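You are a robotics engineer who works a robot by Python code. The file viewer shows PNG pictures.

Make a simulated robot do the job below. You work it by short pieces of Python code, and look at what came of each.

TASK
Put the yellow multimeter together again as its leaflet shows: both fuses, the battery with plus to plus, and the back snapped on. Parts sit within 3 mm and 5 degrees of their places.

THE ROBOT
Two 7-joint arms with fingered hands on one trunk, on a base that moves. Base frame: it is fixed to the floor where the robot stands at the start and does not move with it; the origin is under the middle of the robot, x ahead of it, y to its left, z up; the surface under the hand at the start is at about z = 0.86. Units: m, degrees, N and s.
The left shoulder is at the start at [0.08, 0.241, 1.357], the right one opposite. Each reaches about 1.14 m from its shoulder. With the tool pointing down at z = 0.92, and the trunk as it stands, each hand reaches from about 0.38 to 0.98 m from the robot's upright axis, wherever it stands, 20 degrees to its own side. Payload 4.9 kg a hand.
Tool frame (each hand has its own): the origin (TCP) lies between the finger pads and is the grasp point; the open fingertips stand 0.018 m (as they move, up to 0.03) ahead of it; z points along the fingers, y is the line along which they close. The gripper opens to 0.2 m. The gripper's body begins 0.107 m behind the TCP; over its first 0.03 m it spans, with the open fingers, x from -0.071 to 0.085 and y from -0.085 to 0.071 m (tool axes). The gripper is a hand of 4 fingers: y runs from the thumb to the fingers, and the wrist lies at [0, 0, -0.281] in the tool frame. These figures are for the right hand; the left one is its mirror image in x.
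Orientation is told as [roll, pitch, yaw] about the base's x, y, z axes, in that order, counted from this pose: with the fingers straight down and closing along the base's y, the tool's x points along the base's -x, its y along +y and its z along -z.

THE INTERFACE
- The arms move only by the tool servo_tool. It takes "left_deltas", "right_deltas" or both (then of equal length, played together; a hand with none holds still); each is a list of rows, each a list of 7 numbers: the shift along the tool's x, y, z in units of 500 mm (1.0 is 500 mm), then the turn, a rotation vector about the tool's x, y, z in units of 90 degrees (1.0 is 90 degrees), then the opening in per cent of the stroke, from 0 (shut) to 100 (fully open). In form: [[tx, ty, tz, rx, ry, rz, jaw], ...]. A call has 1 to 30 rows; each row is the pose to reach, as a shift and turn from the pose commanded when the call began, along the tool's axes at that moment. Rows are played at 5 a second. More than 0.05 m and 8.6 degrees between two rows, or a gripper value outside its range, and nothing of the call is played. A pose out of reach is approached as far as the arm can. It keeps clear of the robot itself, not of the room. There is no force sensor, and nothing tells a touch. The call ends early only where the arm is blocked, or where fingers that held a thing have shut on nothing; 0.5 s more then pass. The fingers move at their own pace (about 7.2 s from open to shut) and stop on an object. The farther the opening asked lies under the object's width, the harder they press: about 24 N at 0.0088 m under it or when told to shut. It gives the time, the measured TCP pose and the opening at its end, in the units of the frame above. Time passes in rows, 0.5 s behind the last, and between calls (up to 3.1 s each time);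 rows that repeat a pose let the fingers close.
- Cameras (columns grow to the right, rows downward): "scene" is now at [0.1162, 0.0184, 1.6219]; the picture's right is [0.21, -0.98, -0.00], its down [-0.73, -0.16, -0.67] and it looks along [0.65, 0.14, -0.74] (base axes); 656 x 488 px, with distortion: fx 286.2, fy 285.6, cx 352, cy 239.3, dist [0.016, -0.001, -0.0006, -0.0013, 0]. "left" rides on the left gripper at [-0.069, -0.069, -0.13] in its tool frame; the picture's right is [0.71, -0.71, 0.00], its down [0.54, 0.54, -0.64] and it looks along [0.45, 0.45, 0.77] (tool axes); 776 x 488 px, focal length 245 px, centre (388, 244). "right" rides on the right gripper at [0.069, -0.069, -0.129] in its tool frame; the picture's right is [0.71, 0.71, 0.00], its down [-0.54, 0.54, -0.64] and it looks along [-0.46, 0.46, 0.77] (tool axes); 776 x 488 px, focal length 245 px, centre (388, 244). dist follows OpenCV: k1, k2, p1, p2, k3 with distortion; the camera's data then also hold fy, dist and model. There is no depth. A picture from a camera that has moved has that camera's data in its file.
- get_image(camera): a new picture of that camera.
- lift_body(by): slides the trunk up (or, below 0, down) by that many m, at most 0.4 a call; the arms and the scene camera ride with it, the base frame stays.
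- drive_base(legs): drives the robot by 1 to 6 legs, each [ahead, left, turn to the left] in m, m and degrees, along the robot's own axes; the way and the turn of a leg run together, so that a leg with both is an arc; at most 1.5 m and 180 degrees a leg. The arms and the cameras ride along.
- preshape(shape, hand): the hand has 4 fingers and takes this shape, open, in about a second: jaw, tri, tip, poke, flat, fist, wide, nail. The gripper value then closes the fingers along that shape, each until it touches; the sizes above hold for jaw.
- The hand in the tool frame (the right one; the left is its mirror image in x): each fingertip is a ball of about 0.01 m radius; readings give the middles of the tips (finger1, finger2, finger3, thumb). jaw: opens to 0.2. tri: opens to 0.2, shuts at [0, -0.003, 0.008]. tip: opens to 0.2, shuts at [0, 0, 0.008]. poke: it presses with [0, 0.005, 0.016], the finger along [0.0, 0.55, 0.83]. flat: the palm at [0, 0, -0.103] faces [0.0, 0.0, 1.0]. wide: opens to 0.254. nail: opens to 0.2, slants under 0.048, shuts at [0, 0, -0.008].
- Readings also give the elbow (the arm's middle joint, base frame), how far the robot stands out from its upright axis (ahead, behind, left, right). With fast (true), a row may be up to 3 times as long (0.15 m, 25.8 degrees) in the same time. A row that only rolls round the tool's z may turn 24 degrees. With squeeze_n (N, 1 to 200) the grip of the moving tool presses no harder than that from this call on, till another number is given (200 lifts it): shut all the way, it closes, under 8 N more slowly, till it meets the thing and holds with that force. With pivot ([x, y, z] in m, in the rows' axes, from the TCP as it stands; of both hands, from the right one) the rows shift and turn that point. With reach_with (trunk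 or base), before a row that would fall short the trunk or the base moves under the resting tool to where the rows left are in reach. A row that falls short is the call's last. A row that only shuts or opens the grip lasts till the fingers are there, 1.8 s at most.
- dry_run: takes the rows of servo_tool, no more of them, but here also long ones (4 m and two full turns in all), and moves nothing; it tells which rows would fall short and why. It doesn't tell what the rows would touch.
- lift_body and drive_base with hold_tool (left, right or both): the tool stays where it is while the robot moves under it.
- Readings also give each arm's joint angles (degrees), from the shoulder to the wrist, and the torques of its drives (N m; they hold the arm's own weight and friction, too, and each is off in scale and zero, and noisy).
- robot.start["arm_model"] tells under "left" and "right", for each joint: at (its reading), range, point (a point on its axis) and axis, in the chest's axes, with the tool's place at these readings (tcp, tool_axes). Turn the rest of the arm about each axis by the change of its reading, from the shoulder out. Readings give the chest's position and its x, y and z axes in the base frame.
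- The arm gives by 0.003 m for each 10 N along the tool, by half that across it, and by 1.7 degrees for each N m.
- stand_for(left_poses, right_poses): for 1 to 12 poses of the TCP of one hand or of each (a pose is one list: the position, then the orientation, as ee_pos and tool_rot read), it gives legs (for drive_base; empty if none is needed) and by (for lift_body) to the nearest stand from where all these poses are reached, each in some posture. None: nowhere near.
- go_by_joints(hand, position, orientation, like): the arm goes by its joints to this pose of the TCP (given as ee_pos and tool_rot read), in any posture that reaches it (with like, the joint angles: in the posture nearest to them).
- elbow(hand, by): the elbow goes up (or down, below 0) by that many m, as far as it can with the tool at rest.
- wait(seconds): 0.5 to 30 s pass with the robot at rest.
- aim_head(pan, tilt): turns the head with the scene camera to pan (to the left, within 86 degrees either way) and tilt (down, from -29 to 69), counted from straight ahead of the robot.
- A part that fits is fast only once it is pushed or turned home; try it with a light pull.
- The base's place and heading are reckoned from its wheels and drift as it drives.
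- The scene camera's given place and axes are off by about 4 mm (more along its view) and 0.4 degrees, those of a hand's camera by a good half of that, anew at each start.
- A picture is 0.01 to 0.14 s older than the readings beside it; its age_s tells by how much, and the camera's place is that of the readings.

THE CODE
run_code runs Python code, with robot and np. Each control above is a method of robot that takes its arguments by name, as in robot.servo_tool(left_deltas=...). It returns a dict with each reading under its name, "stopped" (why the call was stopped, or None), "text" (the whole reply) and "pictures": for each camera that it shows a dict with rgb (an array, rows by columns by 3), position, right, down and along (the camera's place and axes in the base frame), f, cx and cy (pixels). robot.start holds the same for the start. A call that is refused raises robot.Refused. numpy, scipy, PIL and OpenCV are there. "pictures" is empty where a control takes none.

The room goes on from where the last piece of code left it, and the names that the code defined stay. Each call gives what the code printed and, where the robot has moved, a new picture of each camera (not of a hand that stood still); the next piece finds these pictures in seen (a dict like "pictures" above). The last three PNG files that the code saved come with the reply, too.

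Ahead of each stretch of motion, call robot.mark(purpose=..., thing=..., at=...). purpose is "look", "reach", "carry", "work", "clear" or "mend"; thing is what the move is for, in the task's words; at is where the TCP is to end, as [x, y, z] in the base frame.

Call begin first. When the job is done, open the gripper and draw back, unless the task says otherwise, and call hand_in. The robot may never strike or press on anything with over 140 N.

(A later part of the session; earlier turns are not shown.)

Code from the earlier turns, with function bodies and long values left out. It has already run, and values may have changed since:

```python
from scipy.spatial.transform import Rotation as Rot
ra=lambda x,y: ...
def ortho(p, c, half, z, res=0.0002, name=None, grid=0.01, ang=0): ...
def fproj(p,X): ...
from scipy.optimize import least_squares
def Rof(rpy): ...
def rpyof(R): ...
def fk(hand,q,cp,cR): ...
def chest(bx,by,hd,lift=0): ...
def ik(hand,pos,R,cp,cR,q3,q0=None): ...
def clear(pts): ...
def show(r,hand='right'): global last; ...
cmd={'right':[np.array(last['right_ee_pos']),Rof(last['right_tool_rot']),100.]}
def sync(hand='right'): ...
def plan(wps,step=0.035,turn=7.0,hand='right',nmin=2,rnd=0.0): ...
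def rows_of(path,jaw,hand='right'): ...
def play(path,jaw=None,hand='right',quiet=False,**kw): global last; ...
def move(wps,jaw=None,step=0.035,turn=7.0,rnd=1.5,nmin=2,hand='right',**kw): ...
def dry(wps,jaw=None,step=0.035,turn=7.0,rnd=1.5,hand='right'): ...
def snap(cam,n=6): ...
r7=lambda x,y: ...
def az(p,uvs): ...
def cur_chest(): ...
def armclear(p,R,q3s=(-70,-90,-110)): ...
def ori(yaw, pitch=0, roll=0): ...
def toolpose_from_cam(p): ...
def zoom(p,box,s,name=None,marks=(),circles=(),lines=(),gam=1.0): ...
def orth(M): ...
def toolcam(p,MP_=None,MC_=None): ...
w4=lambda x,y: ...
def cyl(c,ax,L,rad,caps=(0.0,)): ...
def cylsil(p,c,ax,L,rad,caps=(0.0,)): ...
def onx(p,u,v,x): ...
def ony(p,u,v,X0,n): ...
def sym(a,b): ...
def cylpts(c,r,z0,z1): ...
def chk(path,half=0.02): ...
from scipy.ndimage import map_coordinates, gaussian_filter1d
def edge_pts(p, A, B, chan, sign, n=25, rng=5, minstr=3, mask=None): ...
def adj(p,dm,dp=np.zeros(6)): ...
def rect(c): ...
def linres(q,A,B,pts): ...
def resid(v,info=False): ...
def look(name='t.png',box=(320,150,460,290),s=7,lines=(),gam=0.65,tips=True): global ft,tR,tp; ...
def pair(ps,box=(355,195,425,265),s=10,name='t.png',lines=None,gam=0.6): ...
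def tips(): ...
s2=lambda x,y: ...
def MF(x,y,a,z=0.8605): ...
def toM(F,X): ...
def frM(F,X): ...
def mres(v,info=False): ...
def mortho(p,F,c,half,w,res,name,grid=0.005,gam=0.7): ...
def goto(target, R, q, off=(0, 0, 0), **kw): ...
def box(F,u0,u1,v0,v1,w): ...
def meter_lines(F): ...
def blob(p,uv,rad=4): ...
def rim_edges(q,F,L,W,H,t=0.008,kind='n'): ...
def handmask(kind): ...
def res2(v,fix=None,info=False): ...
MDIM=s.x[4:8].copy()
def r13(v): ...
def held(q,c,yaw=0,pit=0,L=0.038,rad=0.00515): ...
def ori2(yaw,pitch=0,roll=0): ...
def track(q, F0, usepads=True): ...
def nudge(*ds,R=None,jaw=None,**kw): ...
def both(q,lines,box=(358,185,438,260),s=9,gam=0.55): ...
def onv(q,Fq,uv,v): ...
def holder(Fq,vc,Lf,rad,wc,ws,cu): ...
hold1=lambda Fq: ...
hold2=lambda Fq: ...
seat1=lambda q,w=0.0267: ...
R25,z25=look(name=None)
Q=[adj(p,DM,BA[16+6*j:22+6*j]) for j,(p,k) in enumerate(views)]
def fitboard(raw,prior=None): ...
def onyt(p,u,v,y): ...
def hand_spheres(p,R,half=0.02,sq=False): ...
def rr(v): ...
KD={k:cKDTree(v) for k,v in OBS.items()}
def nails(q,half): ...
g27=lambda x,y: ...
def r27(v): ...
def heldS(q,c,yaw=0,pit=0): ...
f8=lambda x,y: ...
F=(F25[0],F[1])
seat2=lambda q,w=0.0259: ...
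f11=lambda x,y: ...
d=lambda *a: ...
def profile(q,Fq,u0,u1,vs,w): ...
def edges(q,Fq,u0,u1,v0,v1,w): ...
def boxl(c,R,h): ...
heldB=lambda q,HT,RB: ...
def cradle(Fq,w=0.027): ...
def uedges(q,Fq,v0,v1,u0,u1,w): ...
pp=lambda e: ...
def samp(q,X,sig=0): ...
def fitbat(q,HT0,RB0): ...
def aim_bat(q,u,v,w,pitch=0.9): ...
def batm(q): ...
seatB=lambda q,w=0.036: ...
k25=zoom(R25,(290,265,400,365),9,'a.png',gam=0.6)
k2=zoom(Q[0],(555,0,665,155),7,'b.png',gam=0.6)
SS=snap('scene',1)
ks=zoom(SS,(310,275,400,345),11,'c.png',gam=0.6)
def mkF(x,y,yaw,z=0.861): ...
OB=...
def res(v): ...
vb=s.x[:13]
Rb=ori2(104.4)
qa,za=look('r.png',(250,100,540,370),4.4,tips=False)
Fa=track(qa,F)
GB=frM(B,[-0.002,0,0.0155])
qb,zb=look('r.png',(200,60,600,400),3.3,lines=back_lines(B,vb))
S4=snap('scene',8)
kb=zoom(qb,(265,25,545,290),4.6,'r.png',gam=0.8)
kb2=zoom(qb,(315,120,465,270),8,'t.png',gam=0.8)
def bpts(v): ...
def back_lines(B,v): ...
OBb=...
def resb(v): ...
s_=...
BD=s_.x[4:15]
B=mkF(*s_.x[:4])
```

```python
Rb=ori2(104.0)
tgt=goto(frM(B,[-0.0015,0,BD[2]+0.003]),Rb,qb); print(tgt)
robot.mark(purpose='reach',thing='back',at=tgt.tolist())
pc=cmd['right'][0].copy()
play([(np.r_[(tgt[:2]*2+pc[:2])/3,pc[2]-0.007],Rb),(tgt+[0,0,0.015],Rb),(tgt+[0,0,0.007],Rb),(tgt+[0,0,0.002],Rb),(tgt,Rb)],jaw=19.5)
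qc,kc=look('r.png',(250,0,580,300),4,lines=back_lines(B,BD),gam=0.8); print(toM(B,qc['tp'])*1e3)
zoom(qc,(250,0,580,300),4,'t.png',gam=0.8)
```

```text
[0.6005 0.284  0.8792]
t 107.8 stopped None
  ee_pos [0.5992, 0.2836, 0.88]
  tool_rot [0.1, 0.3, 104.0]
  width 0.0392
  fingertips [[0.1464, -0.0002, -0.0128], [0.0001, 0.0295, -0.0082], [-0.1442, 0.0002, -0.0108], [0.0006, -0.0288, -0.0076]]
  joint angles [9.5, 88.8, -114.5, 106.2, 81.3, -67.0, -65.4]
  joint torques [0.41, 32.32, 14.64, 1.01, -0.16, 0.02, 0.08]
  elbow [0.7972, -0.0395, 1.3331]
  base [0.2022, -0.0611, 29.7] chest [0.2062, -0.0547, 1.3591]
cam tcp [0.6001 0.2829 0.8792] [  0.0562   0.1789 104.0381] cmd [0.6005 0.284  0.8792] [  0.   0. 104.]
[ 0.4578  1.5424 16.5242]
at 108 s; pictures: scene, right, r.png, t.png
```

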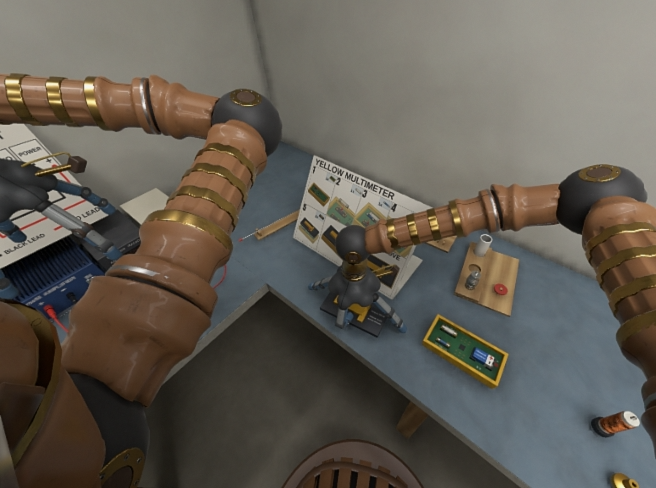

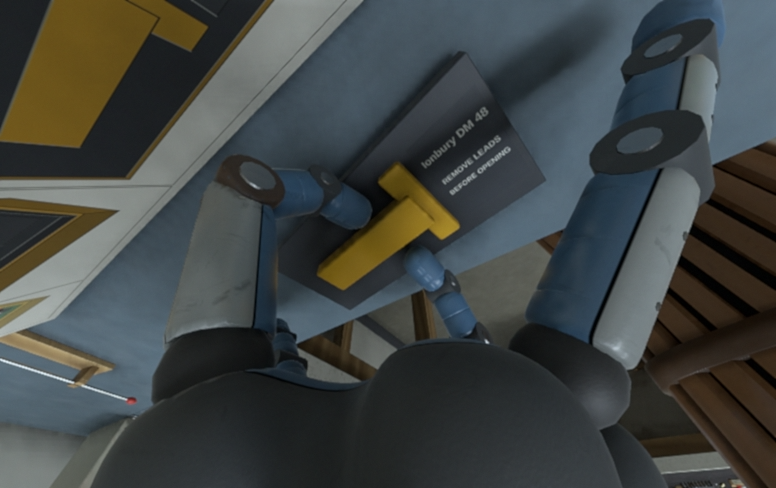

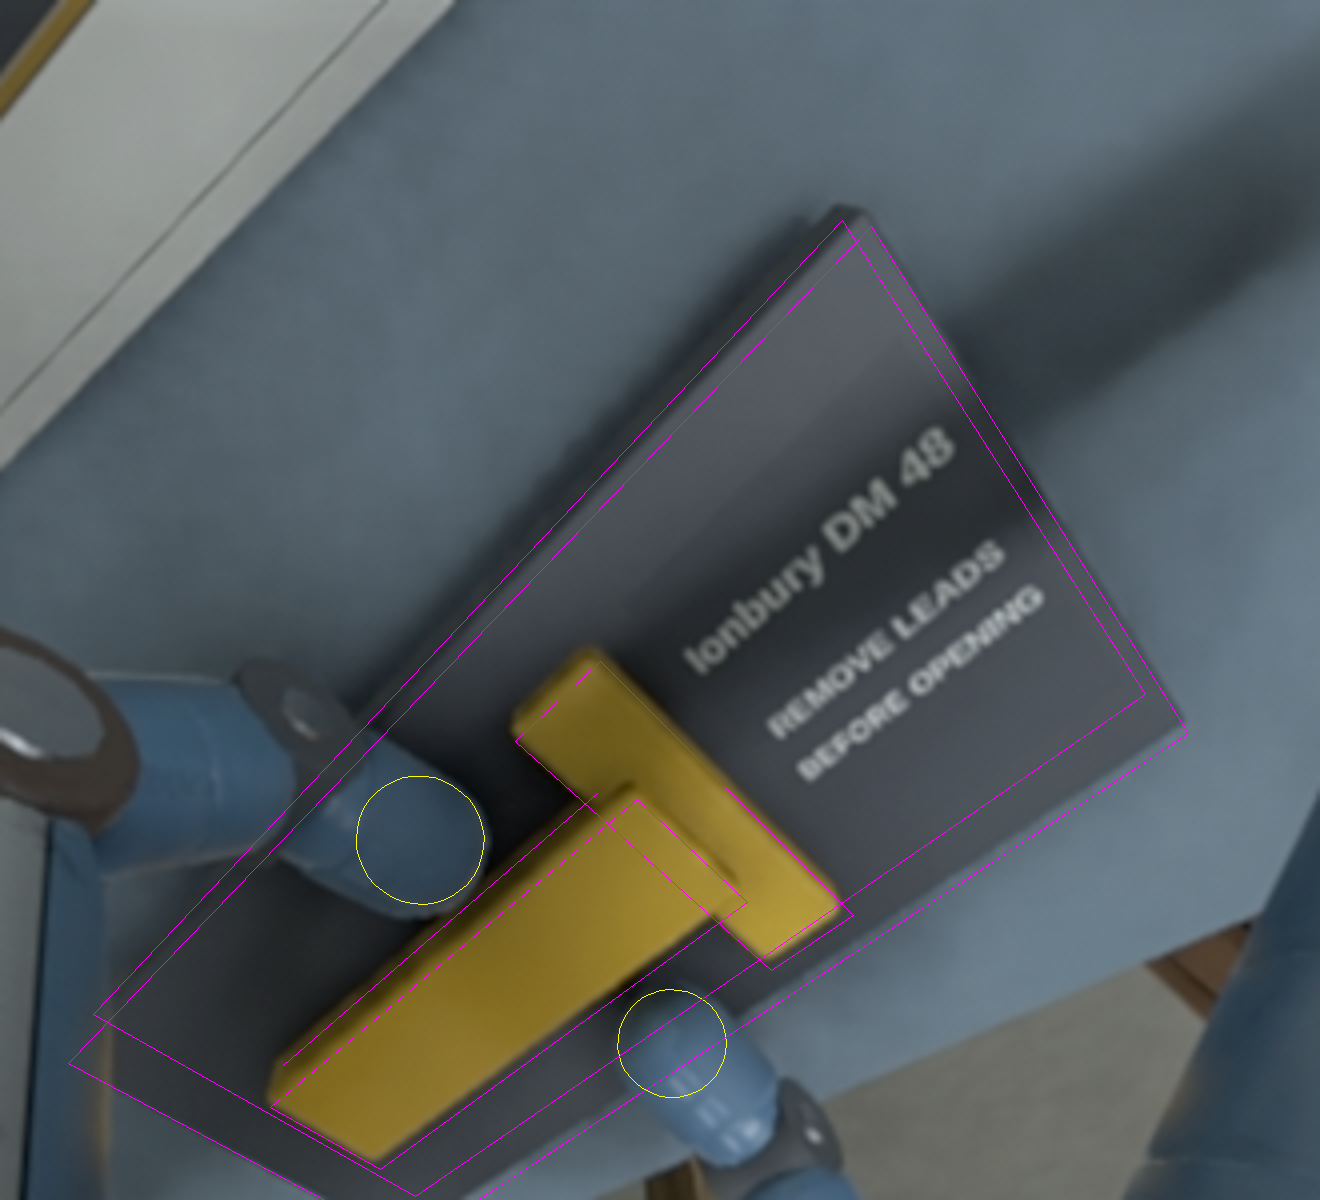

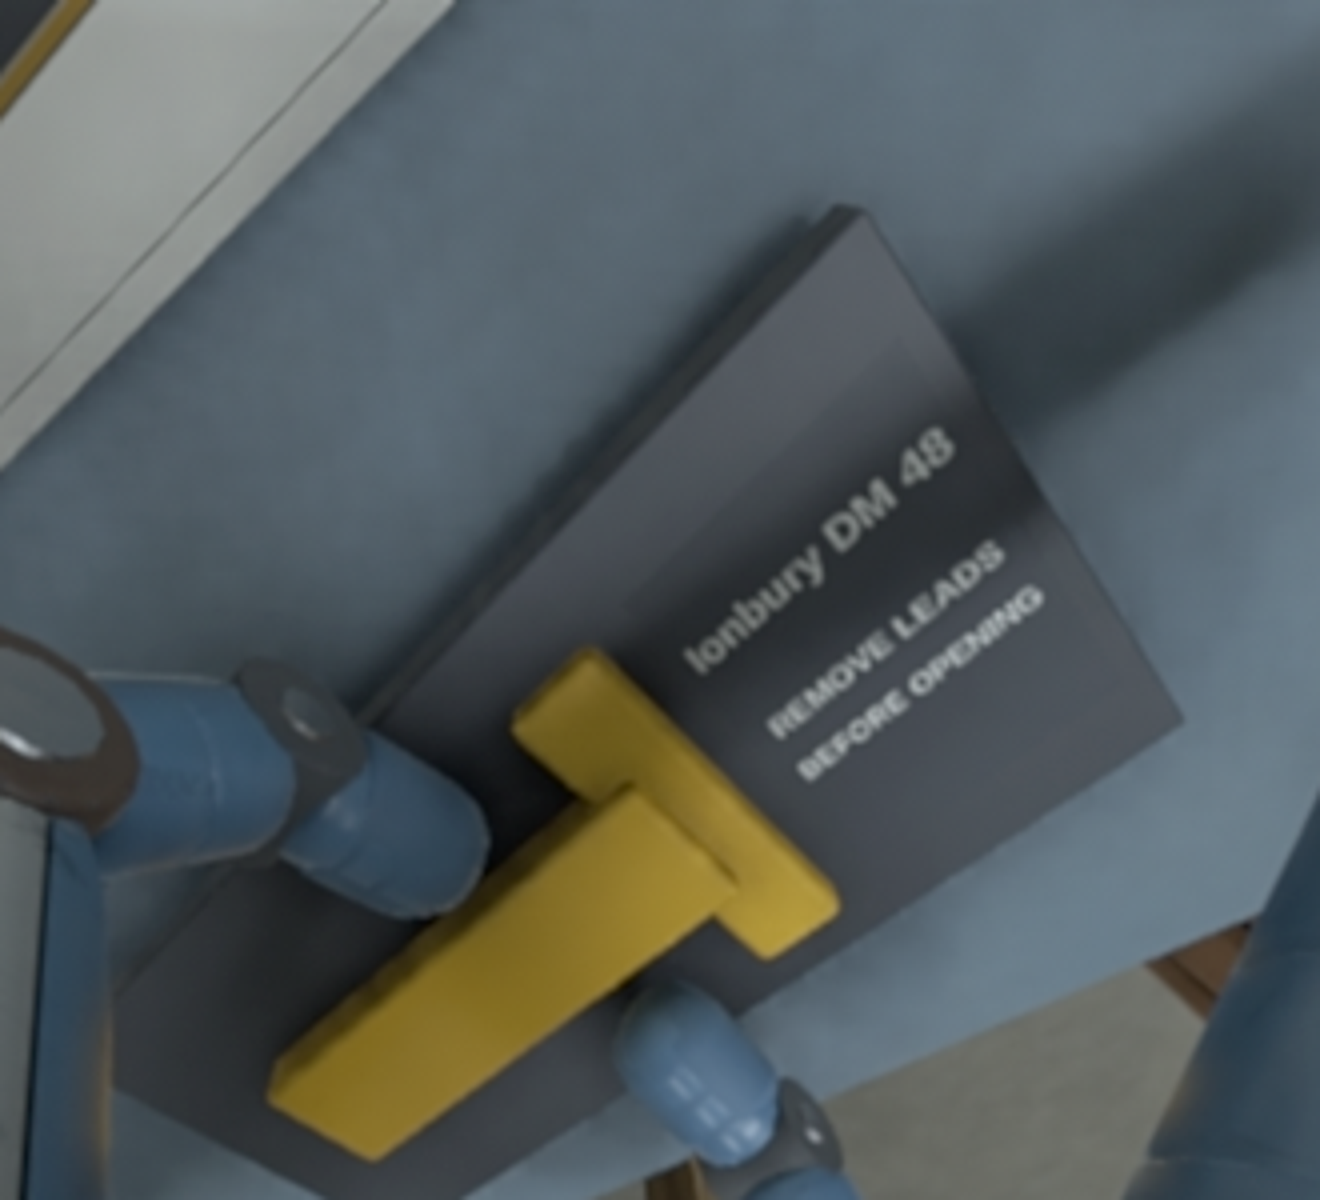

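```python
OBc=OBb+[(qc,kc,{'FR':(862,210),'NR':(1186,718),'bFR':(838,203),'sFR':(635,790),'sNR':(738,895),'sNL':(375,1163),'sFL':(264,1100),'sbFL':(277,1063),'cFR':(593,649),'cNR':(844,906),'cNL':(767,962),'cFL':(508,731)},5)]
def pert(p,d):
    q=dict(p); Rr=Rot.from_rotvec(d[3:]).as_matrix(); q['position']=np.array(p['position'])+d[:3]
    for k in('right','down','along'): q[k]=Rr@np.array(p[k])
    return q
def resc(v):
    Bx=mkF(*v[:4]); P_=bpts(v[4:15]); r=[]; o_=v[15:].reshape(-1,6)
    for p,k,o,i in OBc:
        pq=pert(p,o_[i])
        for n,uv in o.items(): r.append((fproj(pq,frM(Bx,P_[n]))[0]-np.array(k(*uv)))/(0.8 if 'b' in n else 0.4))
    sg=np.tile([0.0007]*3+[np.radians(0.12)]*3,(6,1)); sg[3]*=4; sg[2]*=2
    return np.r_[np.concatenate(r),(o_/sg).ravel(),(v[3]-0.8615)/0.0012]
s_=least_squares(resc,np.r_[s_.x[:15],np.zeros(36)],x_scale='jac',loss='soft_l1')
print(s_.x[:15].round(4)); print(s_.x[15:].reshape(-1,6).round(4)); print(np.abs(s_.fun).max()); BD=s_.x[4:15]; B=mkF(*s_.x[:4])
print('sd',np.sqrt(np.diag(np.linalg.inv(s_.jac.T@s_.jac)))[:15].round(4))
d_=s_.x[-6:]; tcp=qc['position']+d_[:3]+Rot.from_rotvec(d_[3:]).apply(qc['tp']-qc['position']); print('tcp in back',toM(B,tcp)*1e3)
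```

```text
[  0.5994   0.2832 104.1233   0.8624   0.183    0.0855   0.0136  -0.0627
   0.0289   0.0129   0.0112   0.0215   0.0381   0.0302   0.0067]
[[ 0.0007  0.0002 -0.0005  0.0011 -0.0014  0.0014]
 [-0.     -0.0001  0.0002  0.0001 -0.0002  0.0009]
 [ 0.0001 -0.0005 -0.     -0.0042 -0.0011 -0.0028]
 [ 0.      0.0007  0.      0.0042 -0.0005  0.0004]
 [ 0.      0.      0.      0.0001 -0.     -0.0001]
 [-0.0009  0.     -0.     -0.      0.0005 -0.001 ]]
3.1111405094247857
sd [0.0007 0.0007 0.1167 0.001  0.0008 0.0004 0.0009 0.0005 0.0003 0.0001
 0.0004 0.0003 0.0003 0.0002 0.0004]
tcp in back [ 0.2115 -0.1909 16.751 ]
at 108 s; pictures: none, as the robot has not moved
```

```python
pc=cmd['right'][0]+B[1]@np.array([-0.001,0,-0.0015])
robot.mark(purpose='carry',thing='back',at=frM(F,[0,0,0.045]).tolist())
play([(pc,Rb),(pc,Rb),(pc+[0,0,0.005],Rb),(pc+[0,0,0.013],Rb),(pc+[0,0,0.022],Rb),(pc+[0,0,0.030],Rb)],jaw=[18,7,7,7,7,7],squeeze_n=8)
qd,kd=look('r.png',(250,0,580,330),3.8,gam=0.8,tips=False)
S5=snap('scene',6); zoom(S5,(290,240,430,360),9,'s.png')
```

```text
t 109.8 stopped None
  ee_pos [0.5993, 0.2844, 0.9082]
  tool_rot [0.1, 0.3, 103.9]
  width 0.0259
  fingertips [[0.1177, -0.0001, 0.005], [0.0006, 0.0202, -0.0101], [-0.1181, -0.0002, 0.0058], [0.0006, -0.0203, -0.0096]]
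  joint angles [10.0, 91.3, -112.6, 107.8, 83.9, -68.2, -65.5]
  joint torques [-0.72, 31.13, 15.27, 0.33, 0.02, 0.03, -0.02]
  elbow [0.798, -0.0445, 1.3508]
  base [0.2022, -0.0611, 29.7] chest [0.2066, -0.0559, 1.3565]
cam tcp [0.5992 0.2846 0.91  ] [  0.124    0.1676 104.0111] cmd [0.6002 0.2849 0.9077] [  0.   0. 104.]
at 110 s; pictures: scene, right, r.png, s.png
```

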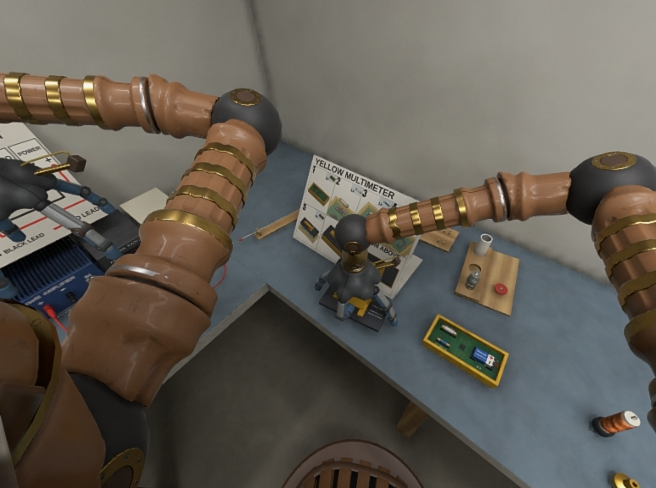

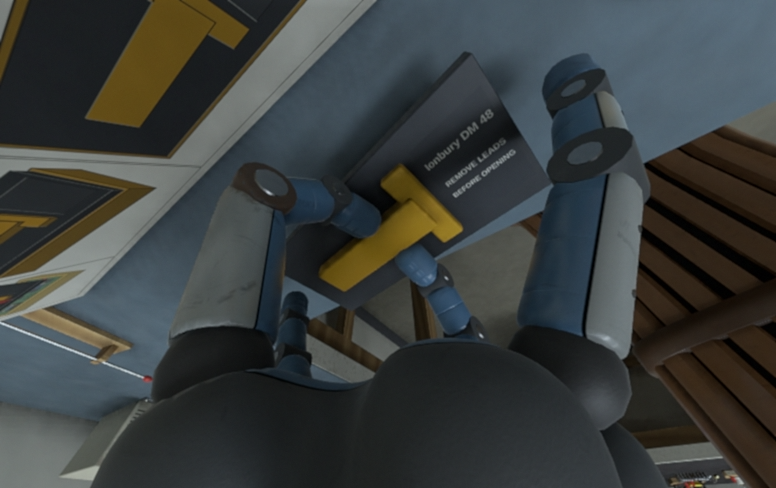

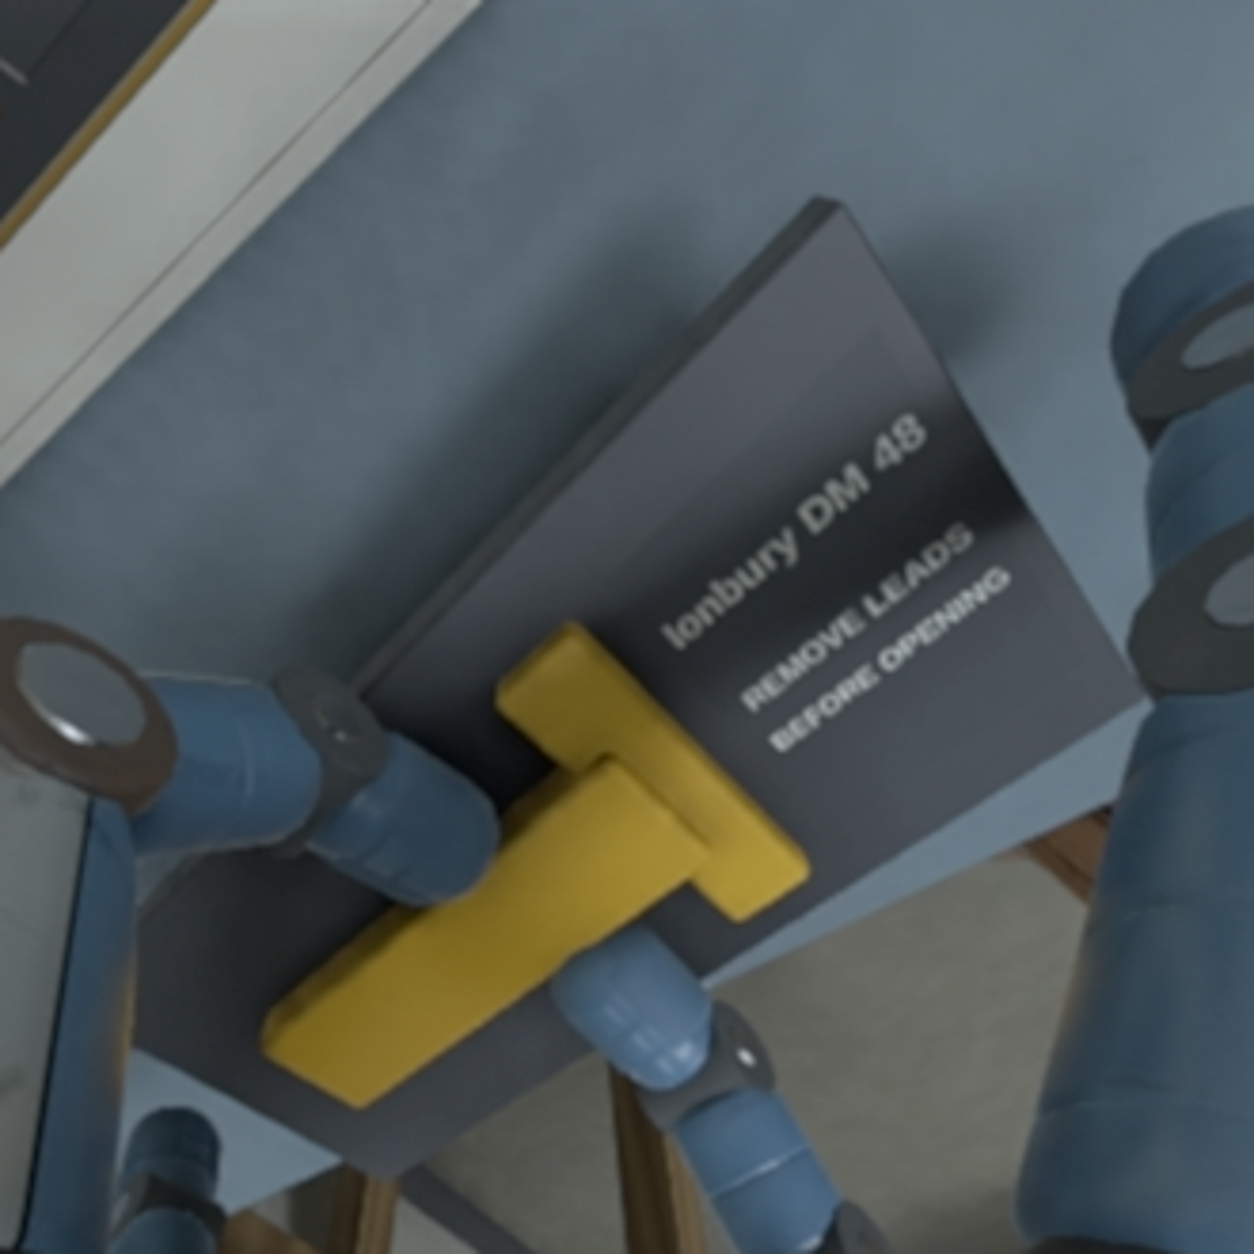

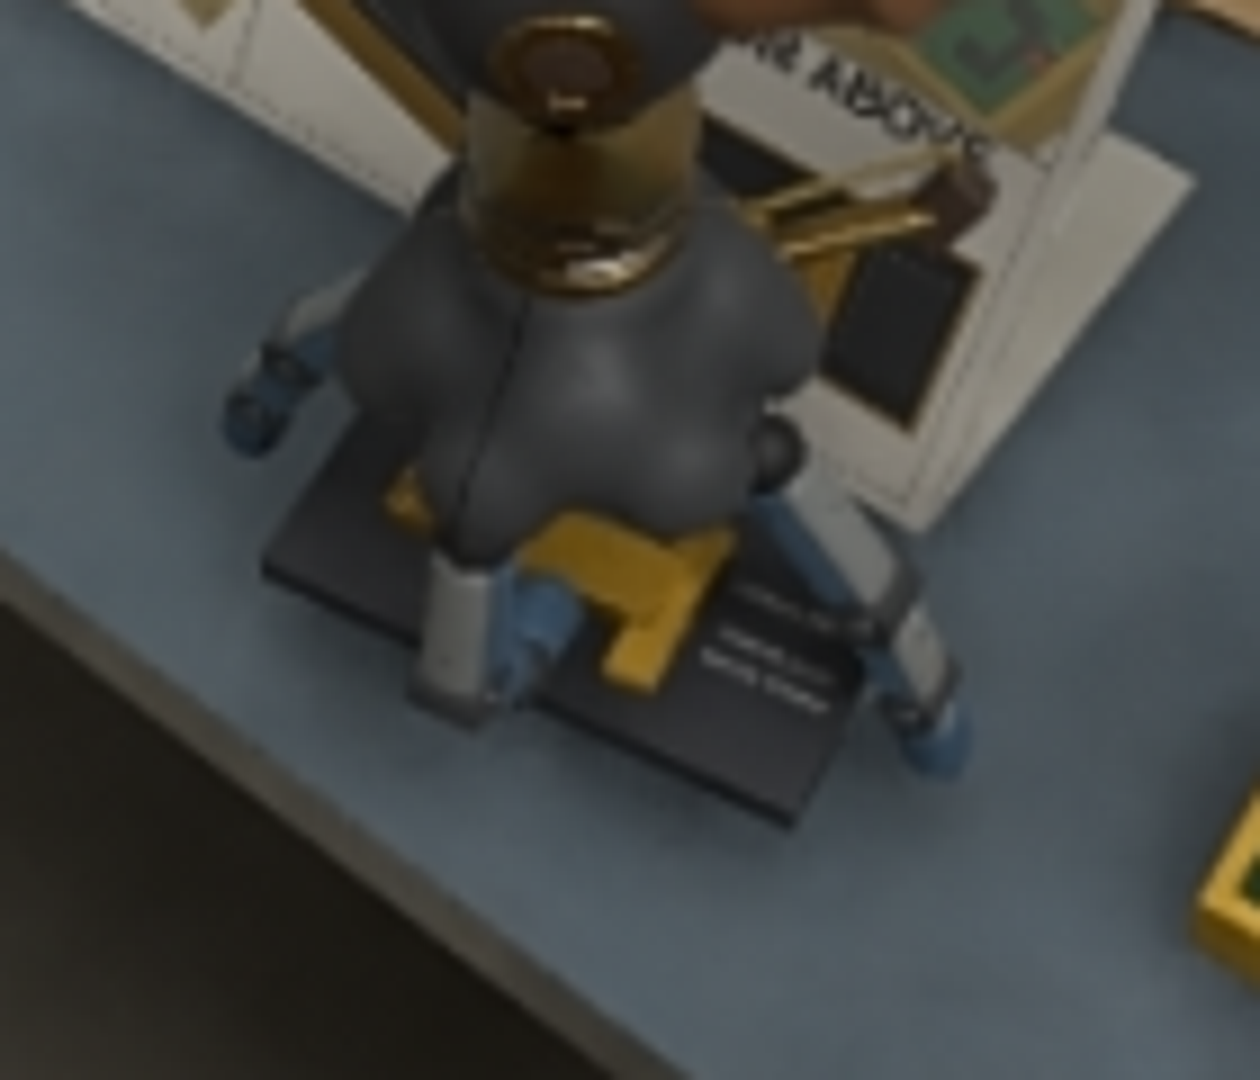

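```python
from scipy.ndimage import gaussian_filter
def tcam(q):
    return dict(q,position=q['tR'].T@(q['position']-q['tp']),right=q['tR'].T@q['right'],down=q['tR'].T@q['down'],along=q['tR'].T@q['along'])
qcp=pert(qc,s_.x[-6:]); tRc=Rot.from_rotvec(d_[3:]).as_matrix()@qc['tR']
BT0=(tRc.T@(B[0]-tcp),tRc.T@B[1])   # back in tool frame at view qc
L_,W_b,H_,s0_,s1_,sw_,sh_,c0_,c1_,cw_,ch_=BD
def grid(u0,u1,v0,v1,w,st=0.0006):
    U,V=np.meshgrid(np.arange(u0,u1,st),np.arange(v0,v1,st)); return np.c_[U.ravel(),V.ravel(),np.full(U.size,w)]
e_=0.002
PATCH=[('g',grid(0.044,0.088,-0.028,0.02,H_)),('y',grid(s0_-e_,s0_+e_,-sw_-e_,sw_,H_+sh_)),('y',grid(s0_,-0.02,-sw_-e_,-sw_+e_,H_+sh_)),('y',grid(s0_,-0.03,sw_-e_,sw_+e_,H_+sh_)),
('y',grid(c0_-e_,c1_,-cw_-e_,-cw_+e_,H_+ch_)),('y',grid(c0_-e_,c0_+e_,-cw_,-sw_-0.006,H_+ch_)),('y',grid(c0_-e_,c0_+e_,sw_+0.005,cw_,H_+ch_)),('y',grid(c0_,c1_,cw_-e_,cw_+e_,H_+ch_)),('y',grid(c1_-e_,c1_+2*e_,-cw_,cw_,H_+ch_)),('g',grid(0.03,0.088,W_b/2-0.0012,W_b/2+0.0012,H_,0.0004))]
CH={'g':[1/3,1/3,1/3],'y':[1,0.3,-0.8]}
def samp(q,Bt,c,X,img):
    uv=fproj(tcam(q),frM(Bt,X)); a=map_coordinates(img,[uv[:,1],uv[:,0]],order=1); a=a-a.mean(); return a/a.std()
def prep(q,sg):
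    o={}
    for c in CH:
        a=q['rgb'].astype(float)@np.array(CH[c]); o[c]=gaussian_filter(a,sg)-(gaussian_filter(a,4) if c=='g' else 0)
    return o
def inhand(q,Bs=None):
    Bs=BT0 if Bs is None else Bs; v=np.zeros(6); pv=np.array([0,0,-0.008])
    mk=lambda v:(pv+Rot.from_rotvec(v[3:]).apply(Bs[0]-pv)+v[:3],Rot.from_rotvec(v[3:]).as_matrix()@Bs[1])
    for sg in (2.5,1.3,0.6):
        I0=prep(qc,sg); I1=prep(q,sg); ref_=[samp(qc,BT0,c,X,I0[c]) for c,X in PATCH]
        fn=lambda v:np.concatenate([(samp(q,mk(v),c,X,I1[c])-r0)*(0.5 if i==0 else 1) for i,((c,X),r0) in enumerate(zip(PATCH,ref_))])
        so=least_squares(lambda w:fn(w*1e-3),v*1e3,x_scale=[1,1,1,10,10,10],diff_step=None,jac='3-point',loss='soft_l1',f_scale=0.3); v=so.x*1e-3
    Bt=mk(v); print('rms',np.sqrt(np.mean(so.fun**2)).round(3),'back origin in tool',(Bt[0]*1e3).round(2),'rot',np.degrees(Rot.from_matrix(Bt[1]@np.diag([1,-1,-1.])).as_rotvec()).round(2),'tcp in back',(toM(Bt,np.zeros(3))*1e3).round(2))
    q['BT']=Bt; q['B']=(q['tp']+q['tR']@Bt[0],q['tR']@Bt[1]); return Bt
inhand(qc); BT=inhand(qd)
zoom(qd,(250,0,580,330),3.8,'r.png',gam=0.8,lines=back_lines(qd['B'],BD))
```

```text
rms 0.0 back origin in tool [-0.26 -0.22 16.75] rot [ 0.08 -0.17 -0.14] tcp in back [ 0.21 -0.19 16.75]
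rms 0.105 back origin in tool [ 0.8   1.15 14.88] rot [-0.16  0.61 -0.02] tcp in back [-0.64  1.11 14.9 ]
at 110 s; pictures: r.png
```

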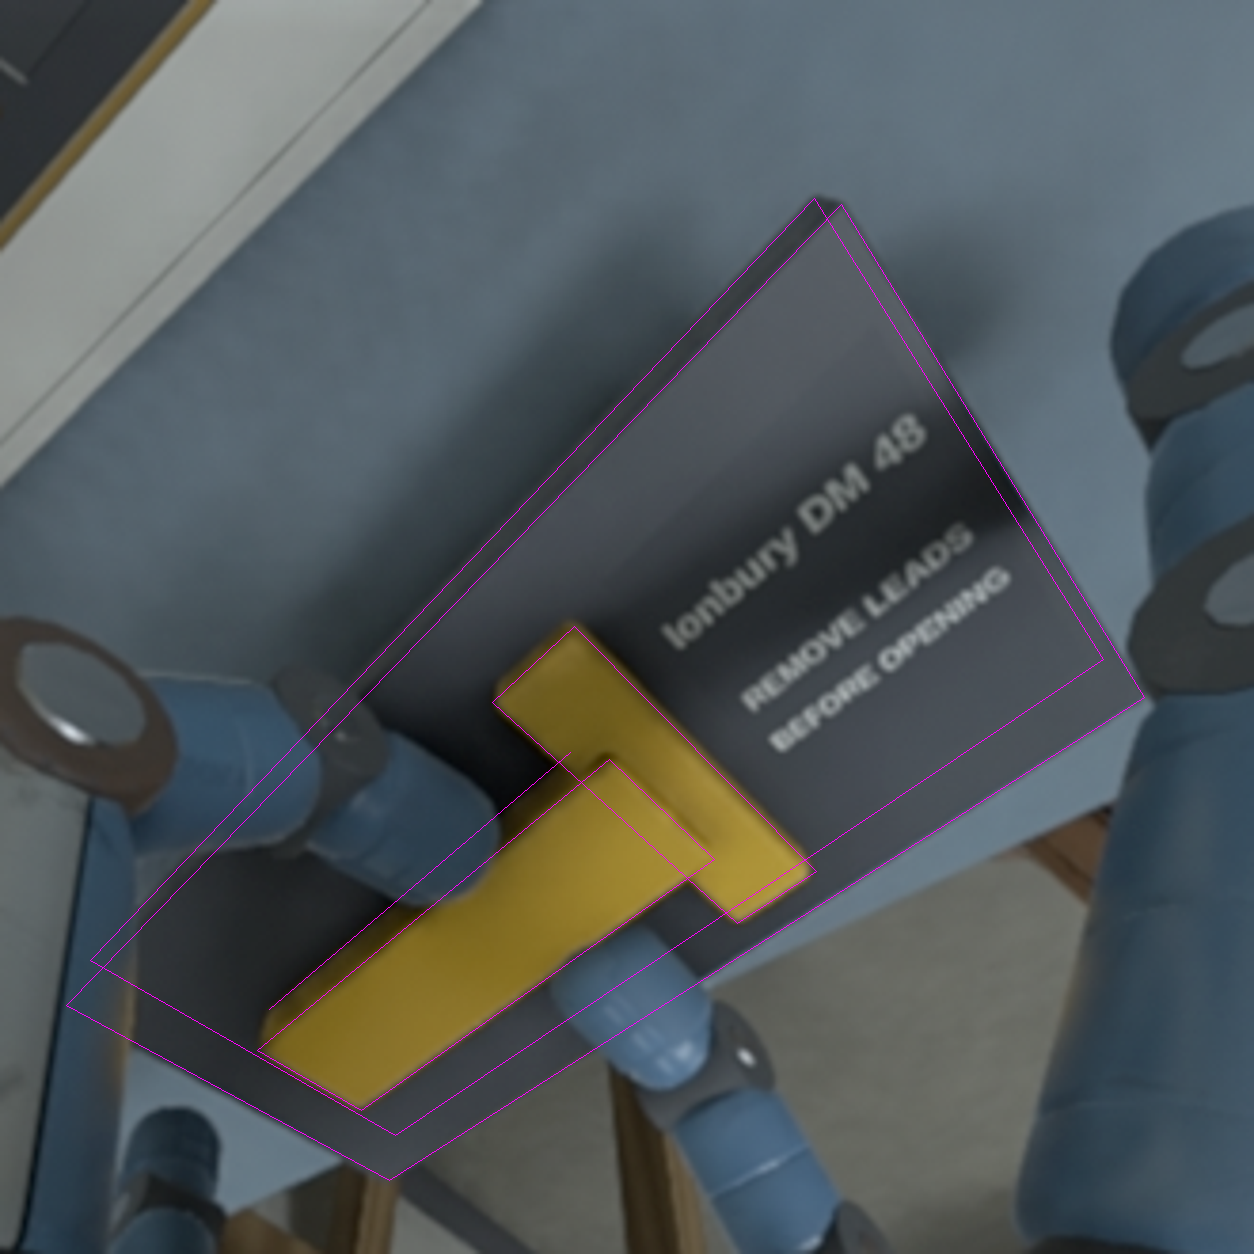

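```python
def aim_back(Fm,Bt,w):
    # tool pose that puts the back's underside centre at height w over the meter's base, square with it
    Rt=Fm[1]@Bt[1].T; return frM(Fm,[0,0,w])-Rt@Bt[0],Rt
Fl=mkF(Fa[0][0],Fa[0][1]+0.0005,96.25,0.8624)
pt,Rt=aim_back(Fl,BT,0.046); print(pt,rpyof(Rt)); pt=pt+[0.001,0,-0.001]
pc=cmd['right'][0].copy()
W_=[(pc+[0.004,-0.025,0.04],Rb),(pt+[-0.008,0.025,0.025],Rt),(pt,Rt)]
path=plan(W_,0.03,7,rnd=1.0); print(len(path),chk(path,0.02))
cor=np.array([[a*L_/2,b*W_b/2,0] for a in np.linspace(-1,1,9) for b in (-1,1)])
print(min(KD[k].query(p+frM(BT,cor)@R.T)[0].min() for p,R in path for k in ('face','strut')), [round(p[2],3) for p,R in path])
robot.mark(purpose='carry',thing='back',at=(pt-[0,0,0.016]).tolist())
play(path,jaw=7)
qe,ke=look('r.png',(250,0,580,330),3.8,gam=0.8,tips=False); BT=inhand(qe,BT)
S6=snap('scene',8); zoom(S6,(400,290,530,410),9,'s.png')
```

```text
[ 0.7007 -0.0038  0.9233] [-0.158  -0.6106 96.2284]
13 {'face': (0.0658, 4), 'strut': (0.0711, 0), 'mount': (0.2847, 0), 'tube': (0.2578, 12), 'plug': (0.116, 12), 'wall': (0.3738, 12)}
0.054568438256062245 [np.float64(0.92), np.float64(0.938), np.float64(0.947), np.float64(0.948), np.float64(0.948), np.float64(0.948), np.float64(0.947), np.float64(0.947), np.float64(0.947), np.float64(0.947), np.float64(0.943), np.float64(0.932), np.float64(0.922)]
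t 112.9 stopped None
  ee_pos [0.6987, -0.0039, 0.9245]
  tool_rot [0.2, -0.3, 96.4]
  width 0.0252
  fingertips [[0.1148, 0.0006, 0.0059], [0.0006, 0.0202, -0.0101], [-0.1162, -0.0003, 0.0067], [0.0006, -0.0203, -0.0096]]
  joint angles [49.4, 99.9, -120.4, 135.3, 74.4, -61.4, -69.6]
  joint torques [0.08, 26.54, 12.1, 3.48, -0.09, 0.06, 0.15]
  elbow [0.8196, -0.3475, 1.4135]
  base [0.2022, -0.0611, 29.7] chest [0.2091, -0.0571, 1.3555]
cam tcp [ 0.7006 -0.0049  0.9239] [ 0.0864 -0.3372 96.5096] cmd [ 0.7017 -0.0038  0.9223] [-0.158  -0.6106 96.2284]
rms 0.131 back origin in tool [ 0.73  1.18 14.97] rot [-0.01  0.38  0.04] tcp in back [-0.63  1.18 14.98]
at 113 s; pictures: scene, right, r.png, s.png
```

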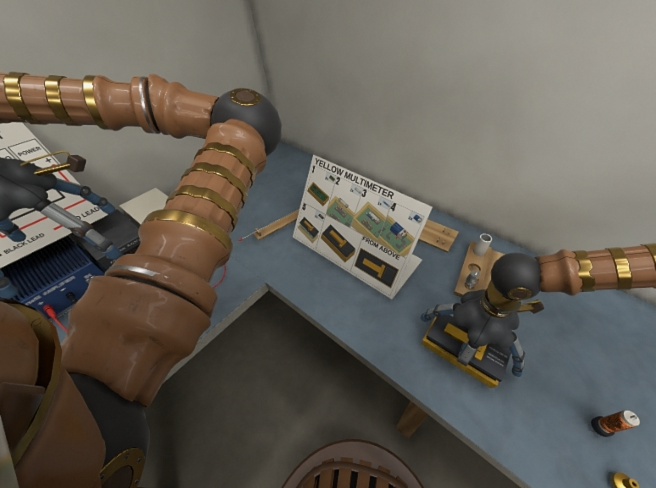

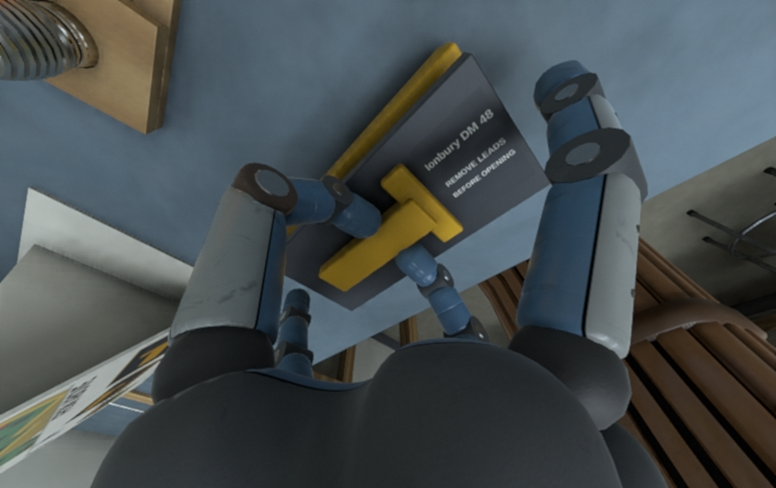

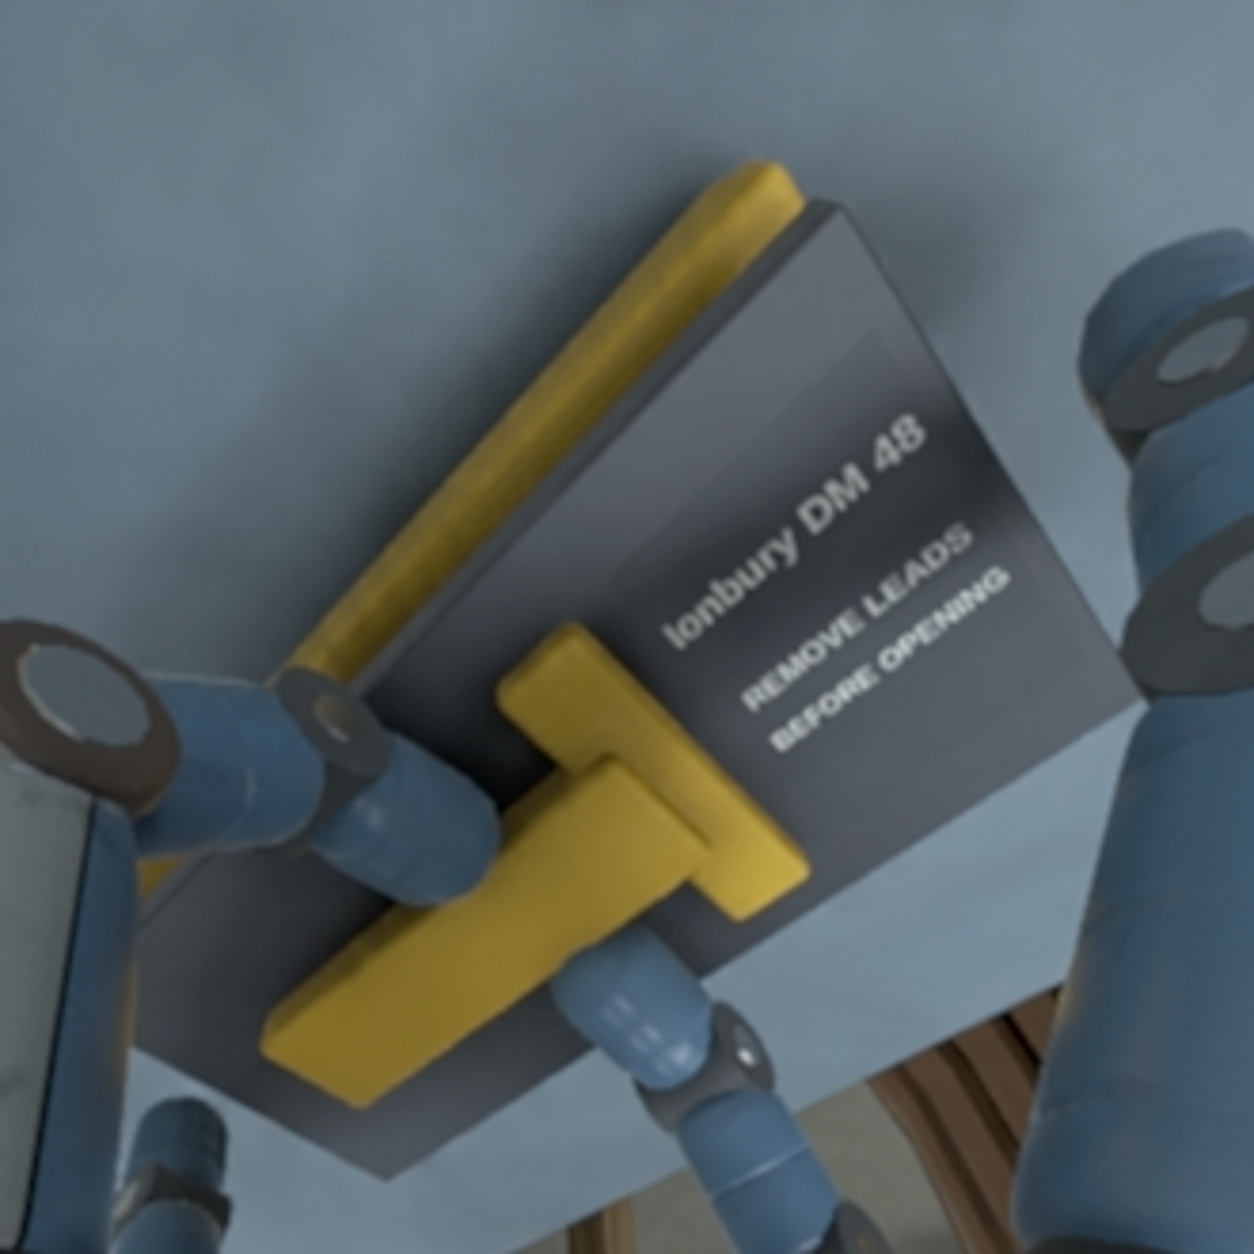

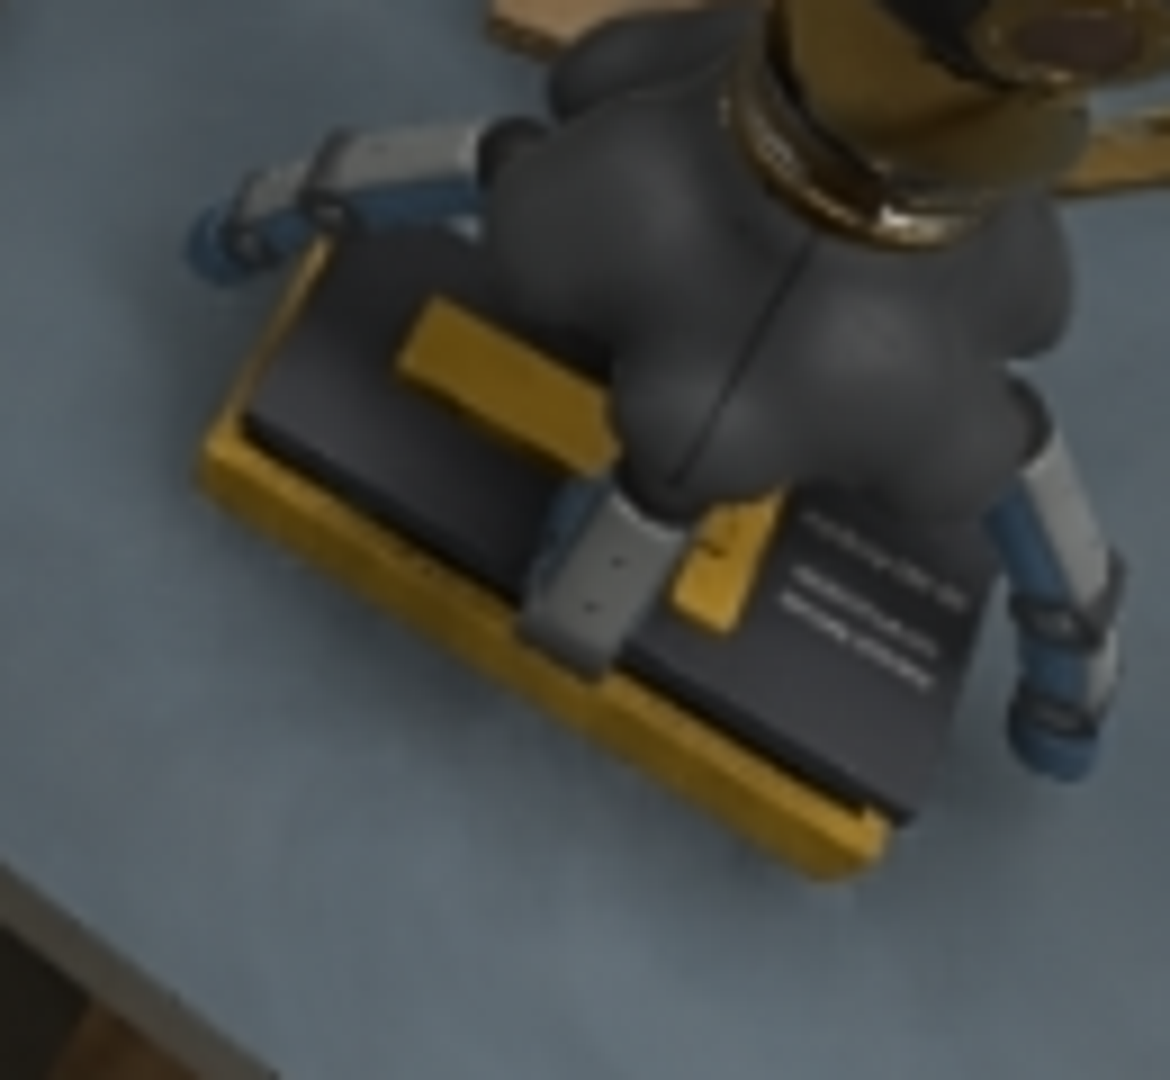

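```python
def case_lines(Fm):
    L,W,t,_=MDIM
    return box(Fm,-L/2,L/2,-W/2,W/2,0.03)+box(Fm,-L/2,L/2,-W/2,W/2,0)+box(Fm,-L/2+t,L/2-t,-W/2+t,W/2-t,0.03)
print('back in meter (by arm pose)',toM(Fl,qe['B'][0])*1e3,np.degrees(Rot.from_matrix(Fl[1].T@qe['B'][1]).as_rotvec()))
both(qe,case_lines(Fl)+back_lines(qe['B'],BD)[:2],box=(410,30,490,110),s=9,gam=0.8)
zoom(qe,(270,130,380,260),8,'r.png',lines=case_lines(Fl)+back_lines(qe['B'],BD)[:2],gam=0.7)
zoom(qa,(310,80,480,200),8,'a.png',lines=case_lines(Fa),gam=0.8)
```

```text
back in meter (by arm pose) [ 1.0786 -0.2682 46.5376] [-0.095  -0.0418  0.2184]
at 113 s; pictures: t.png, r.png, a.png
```

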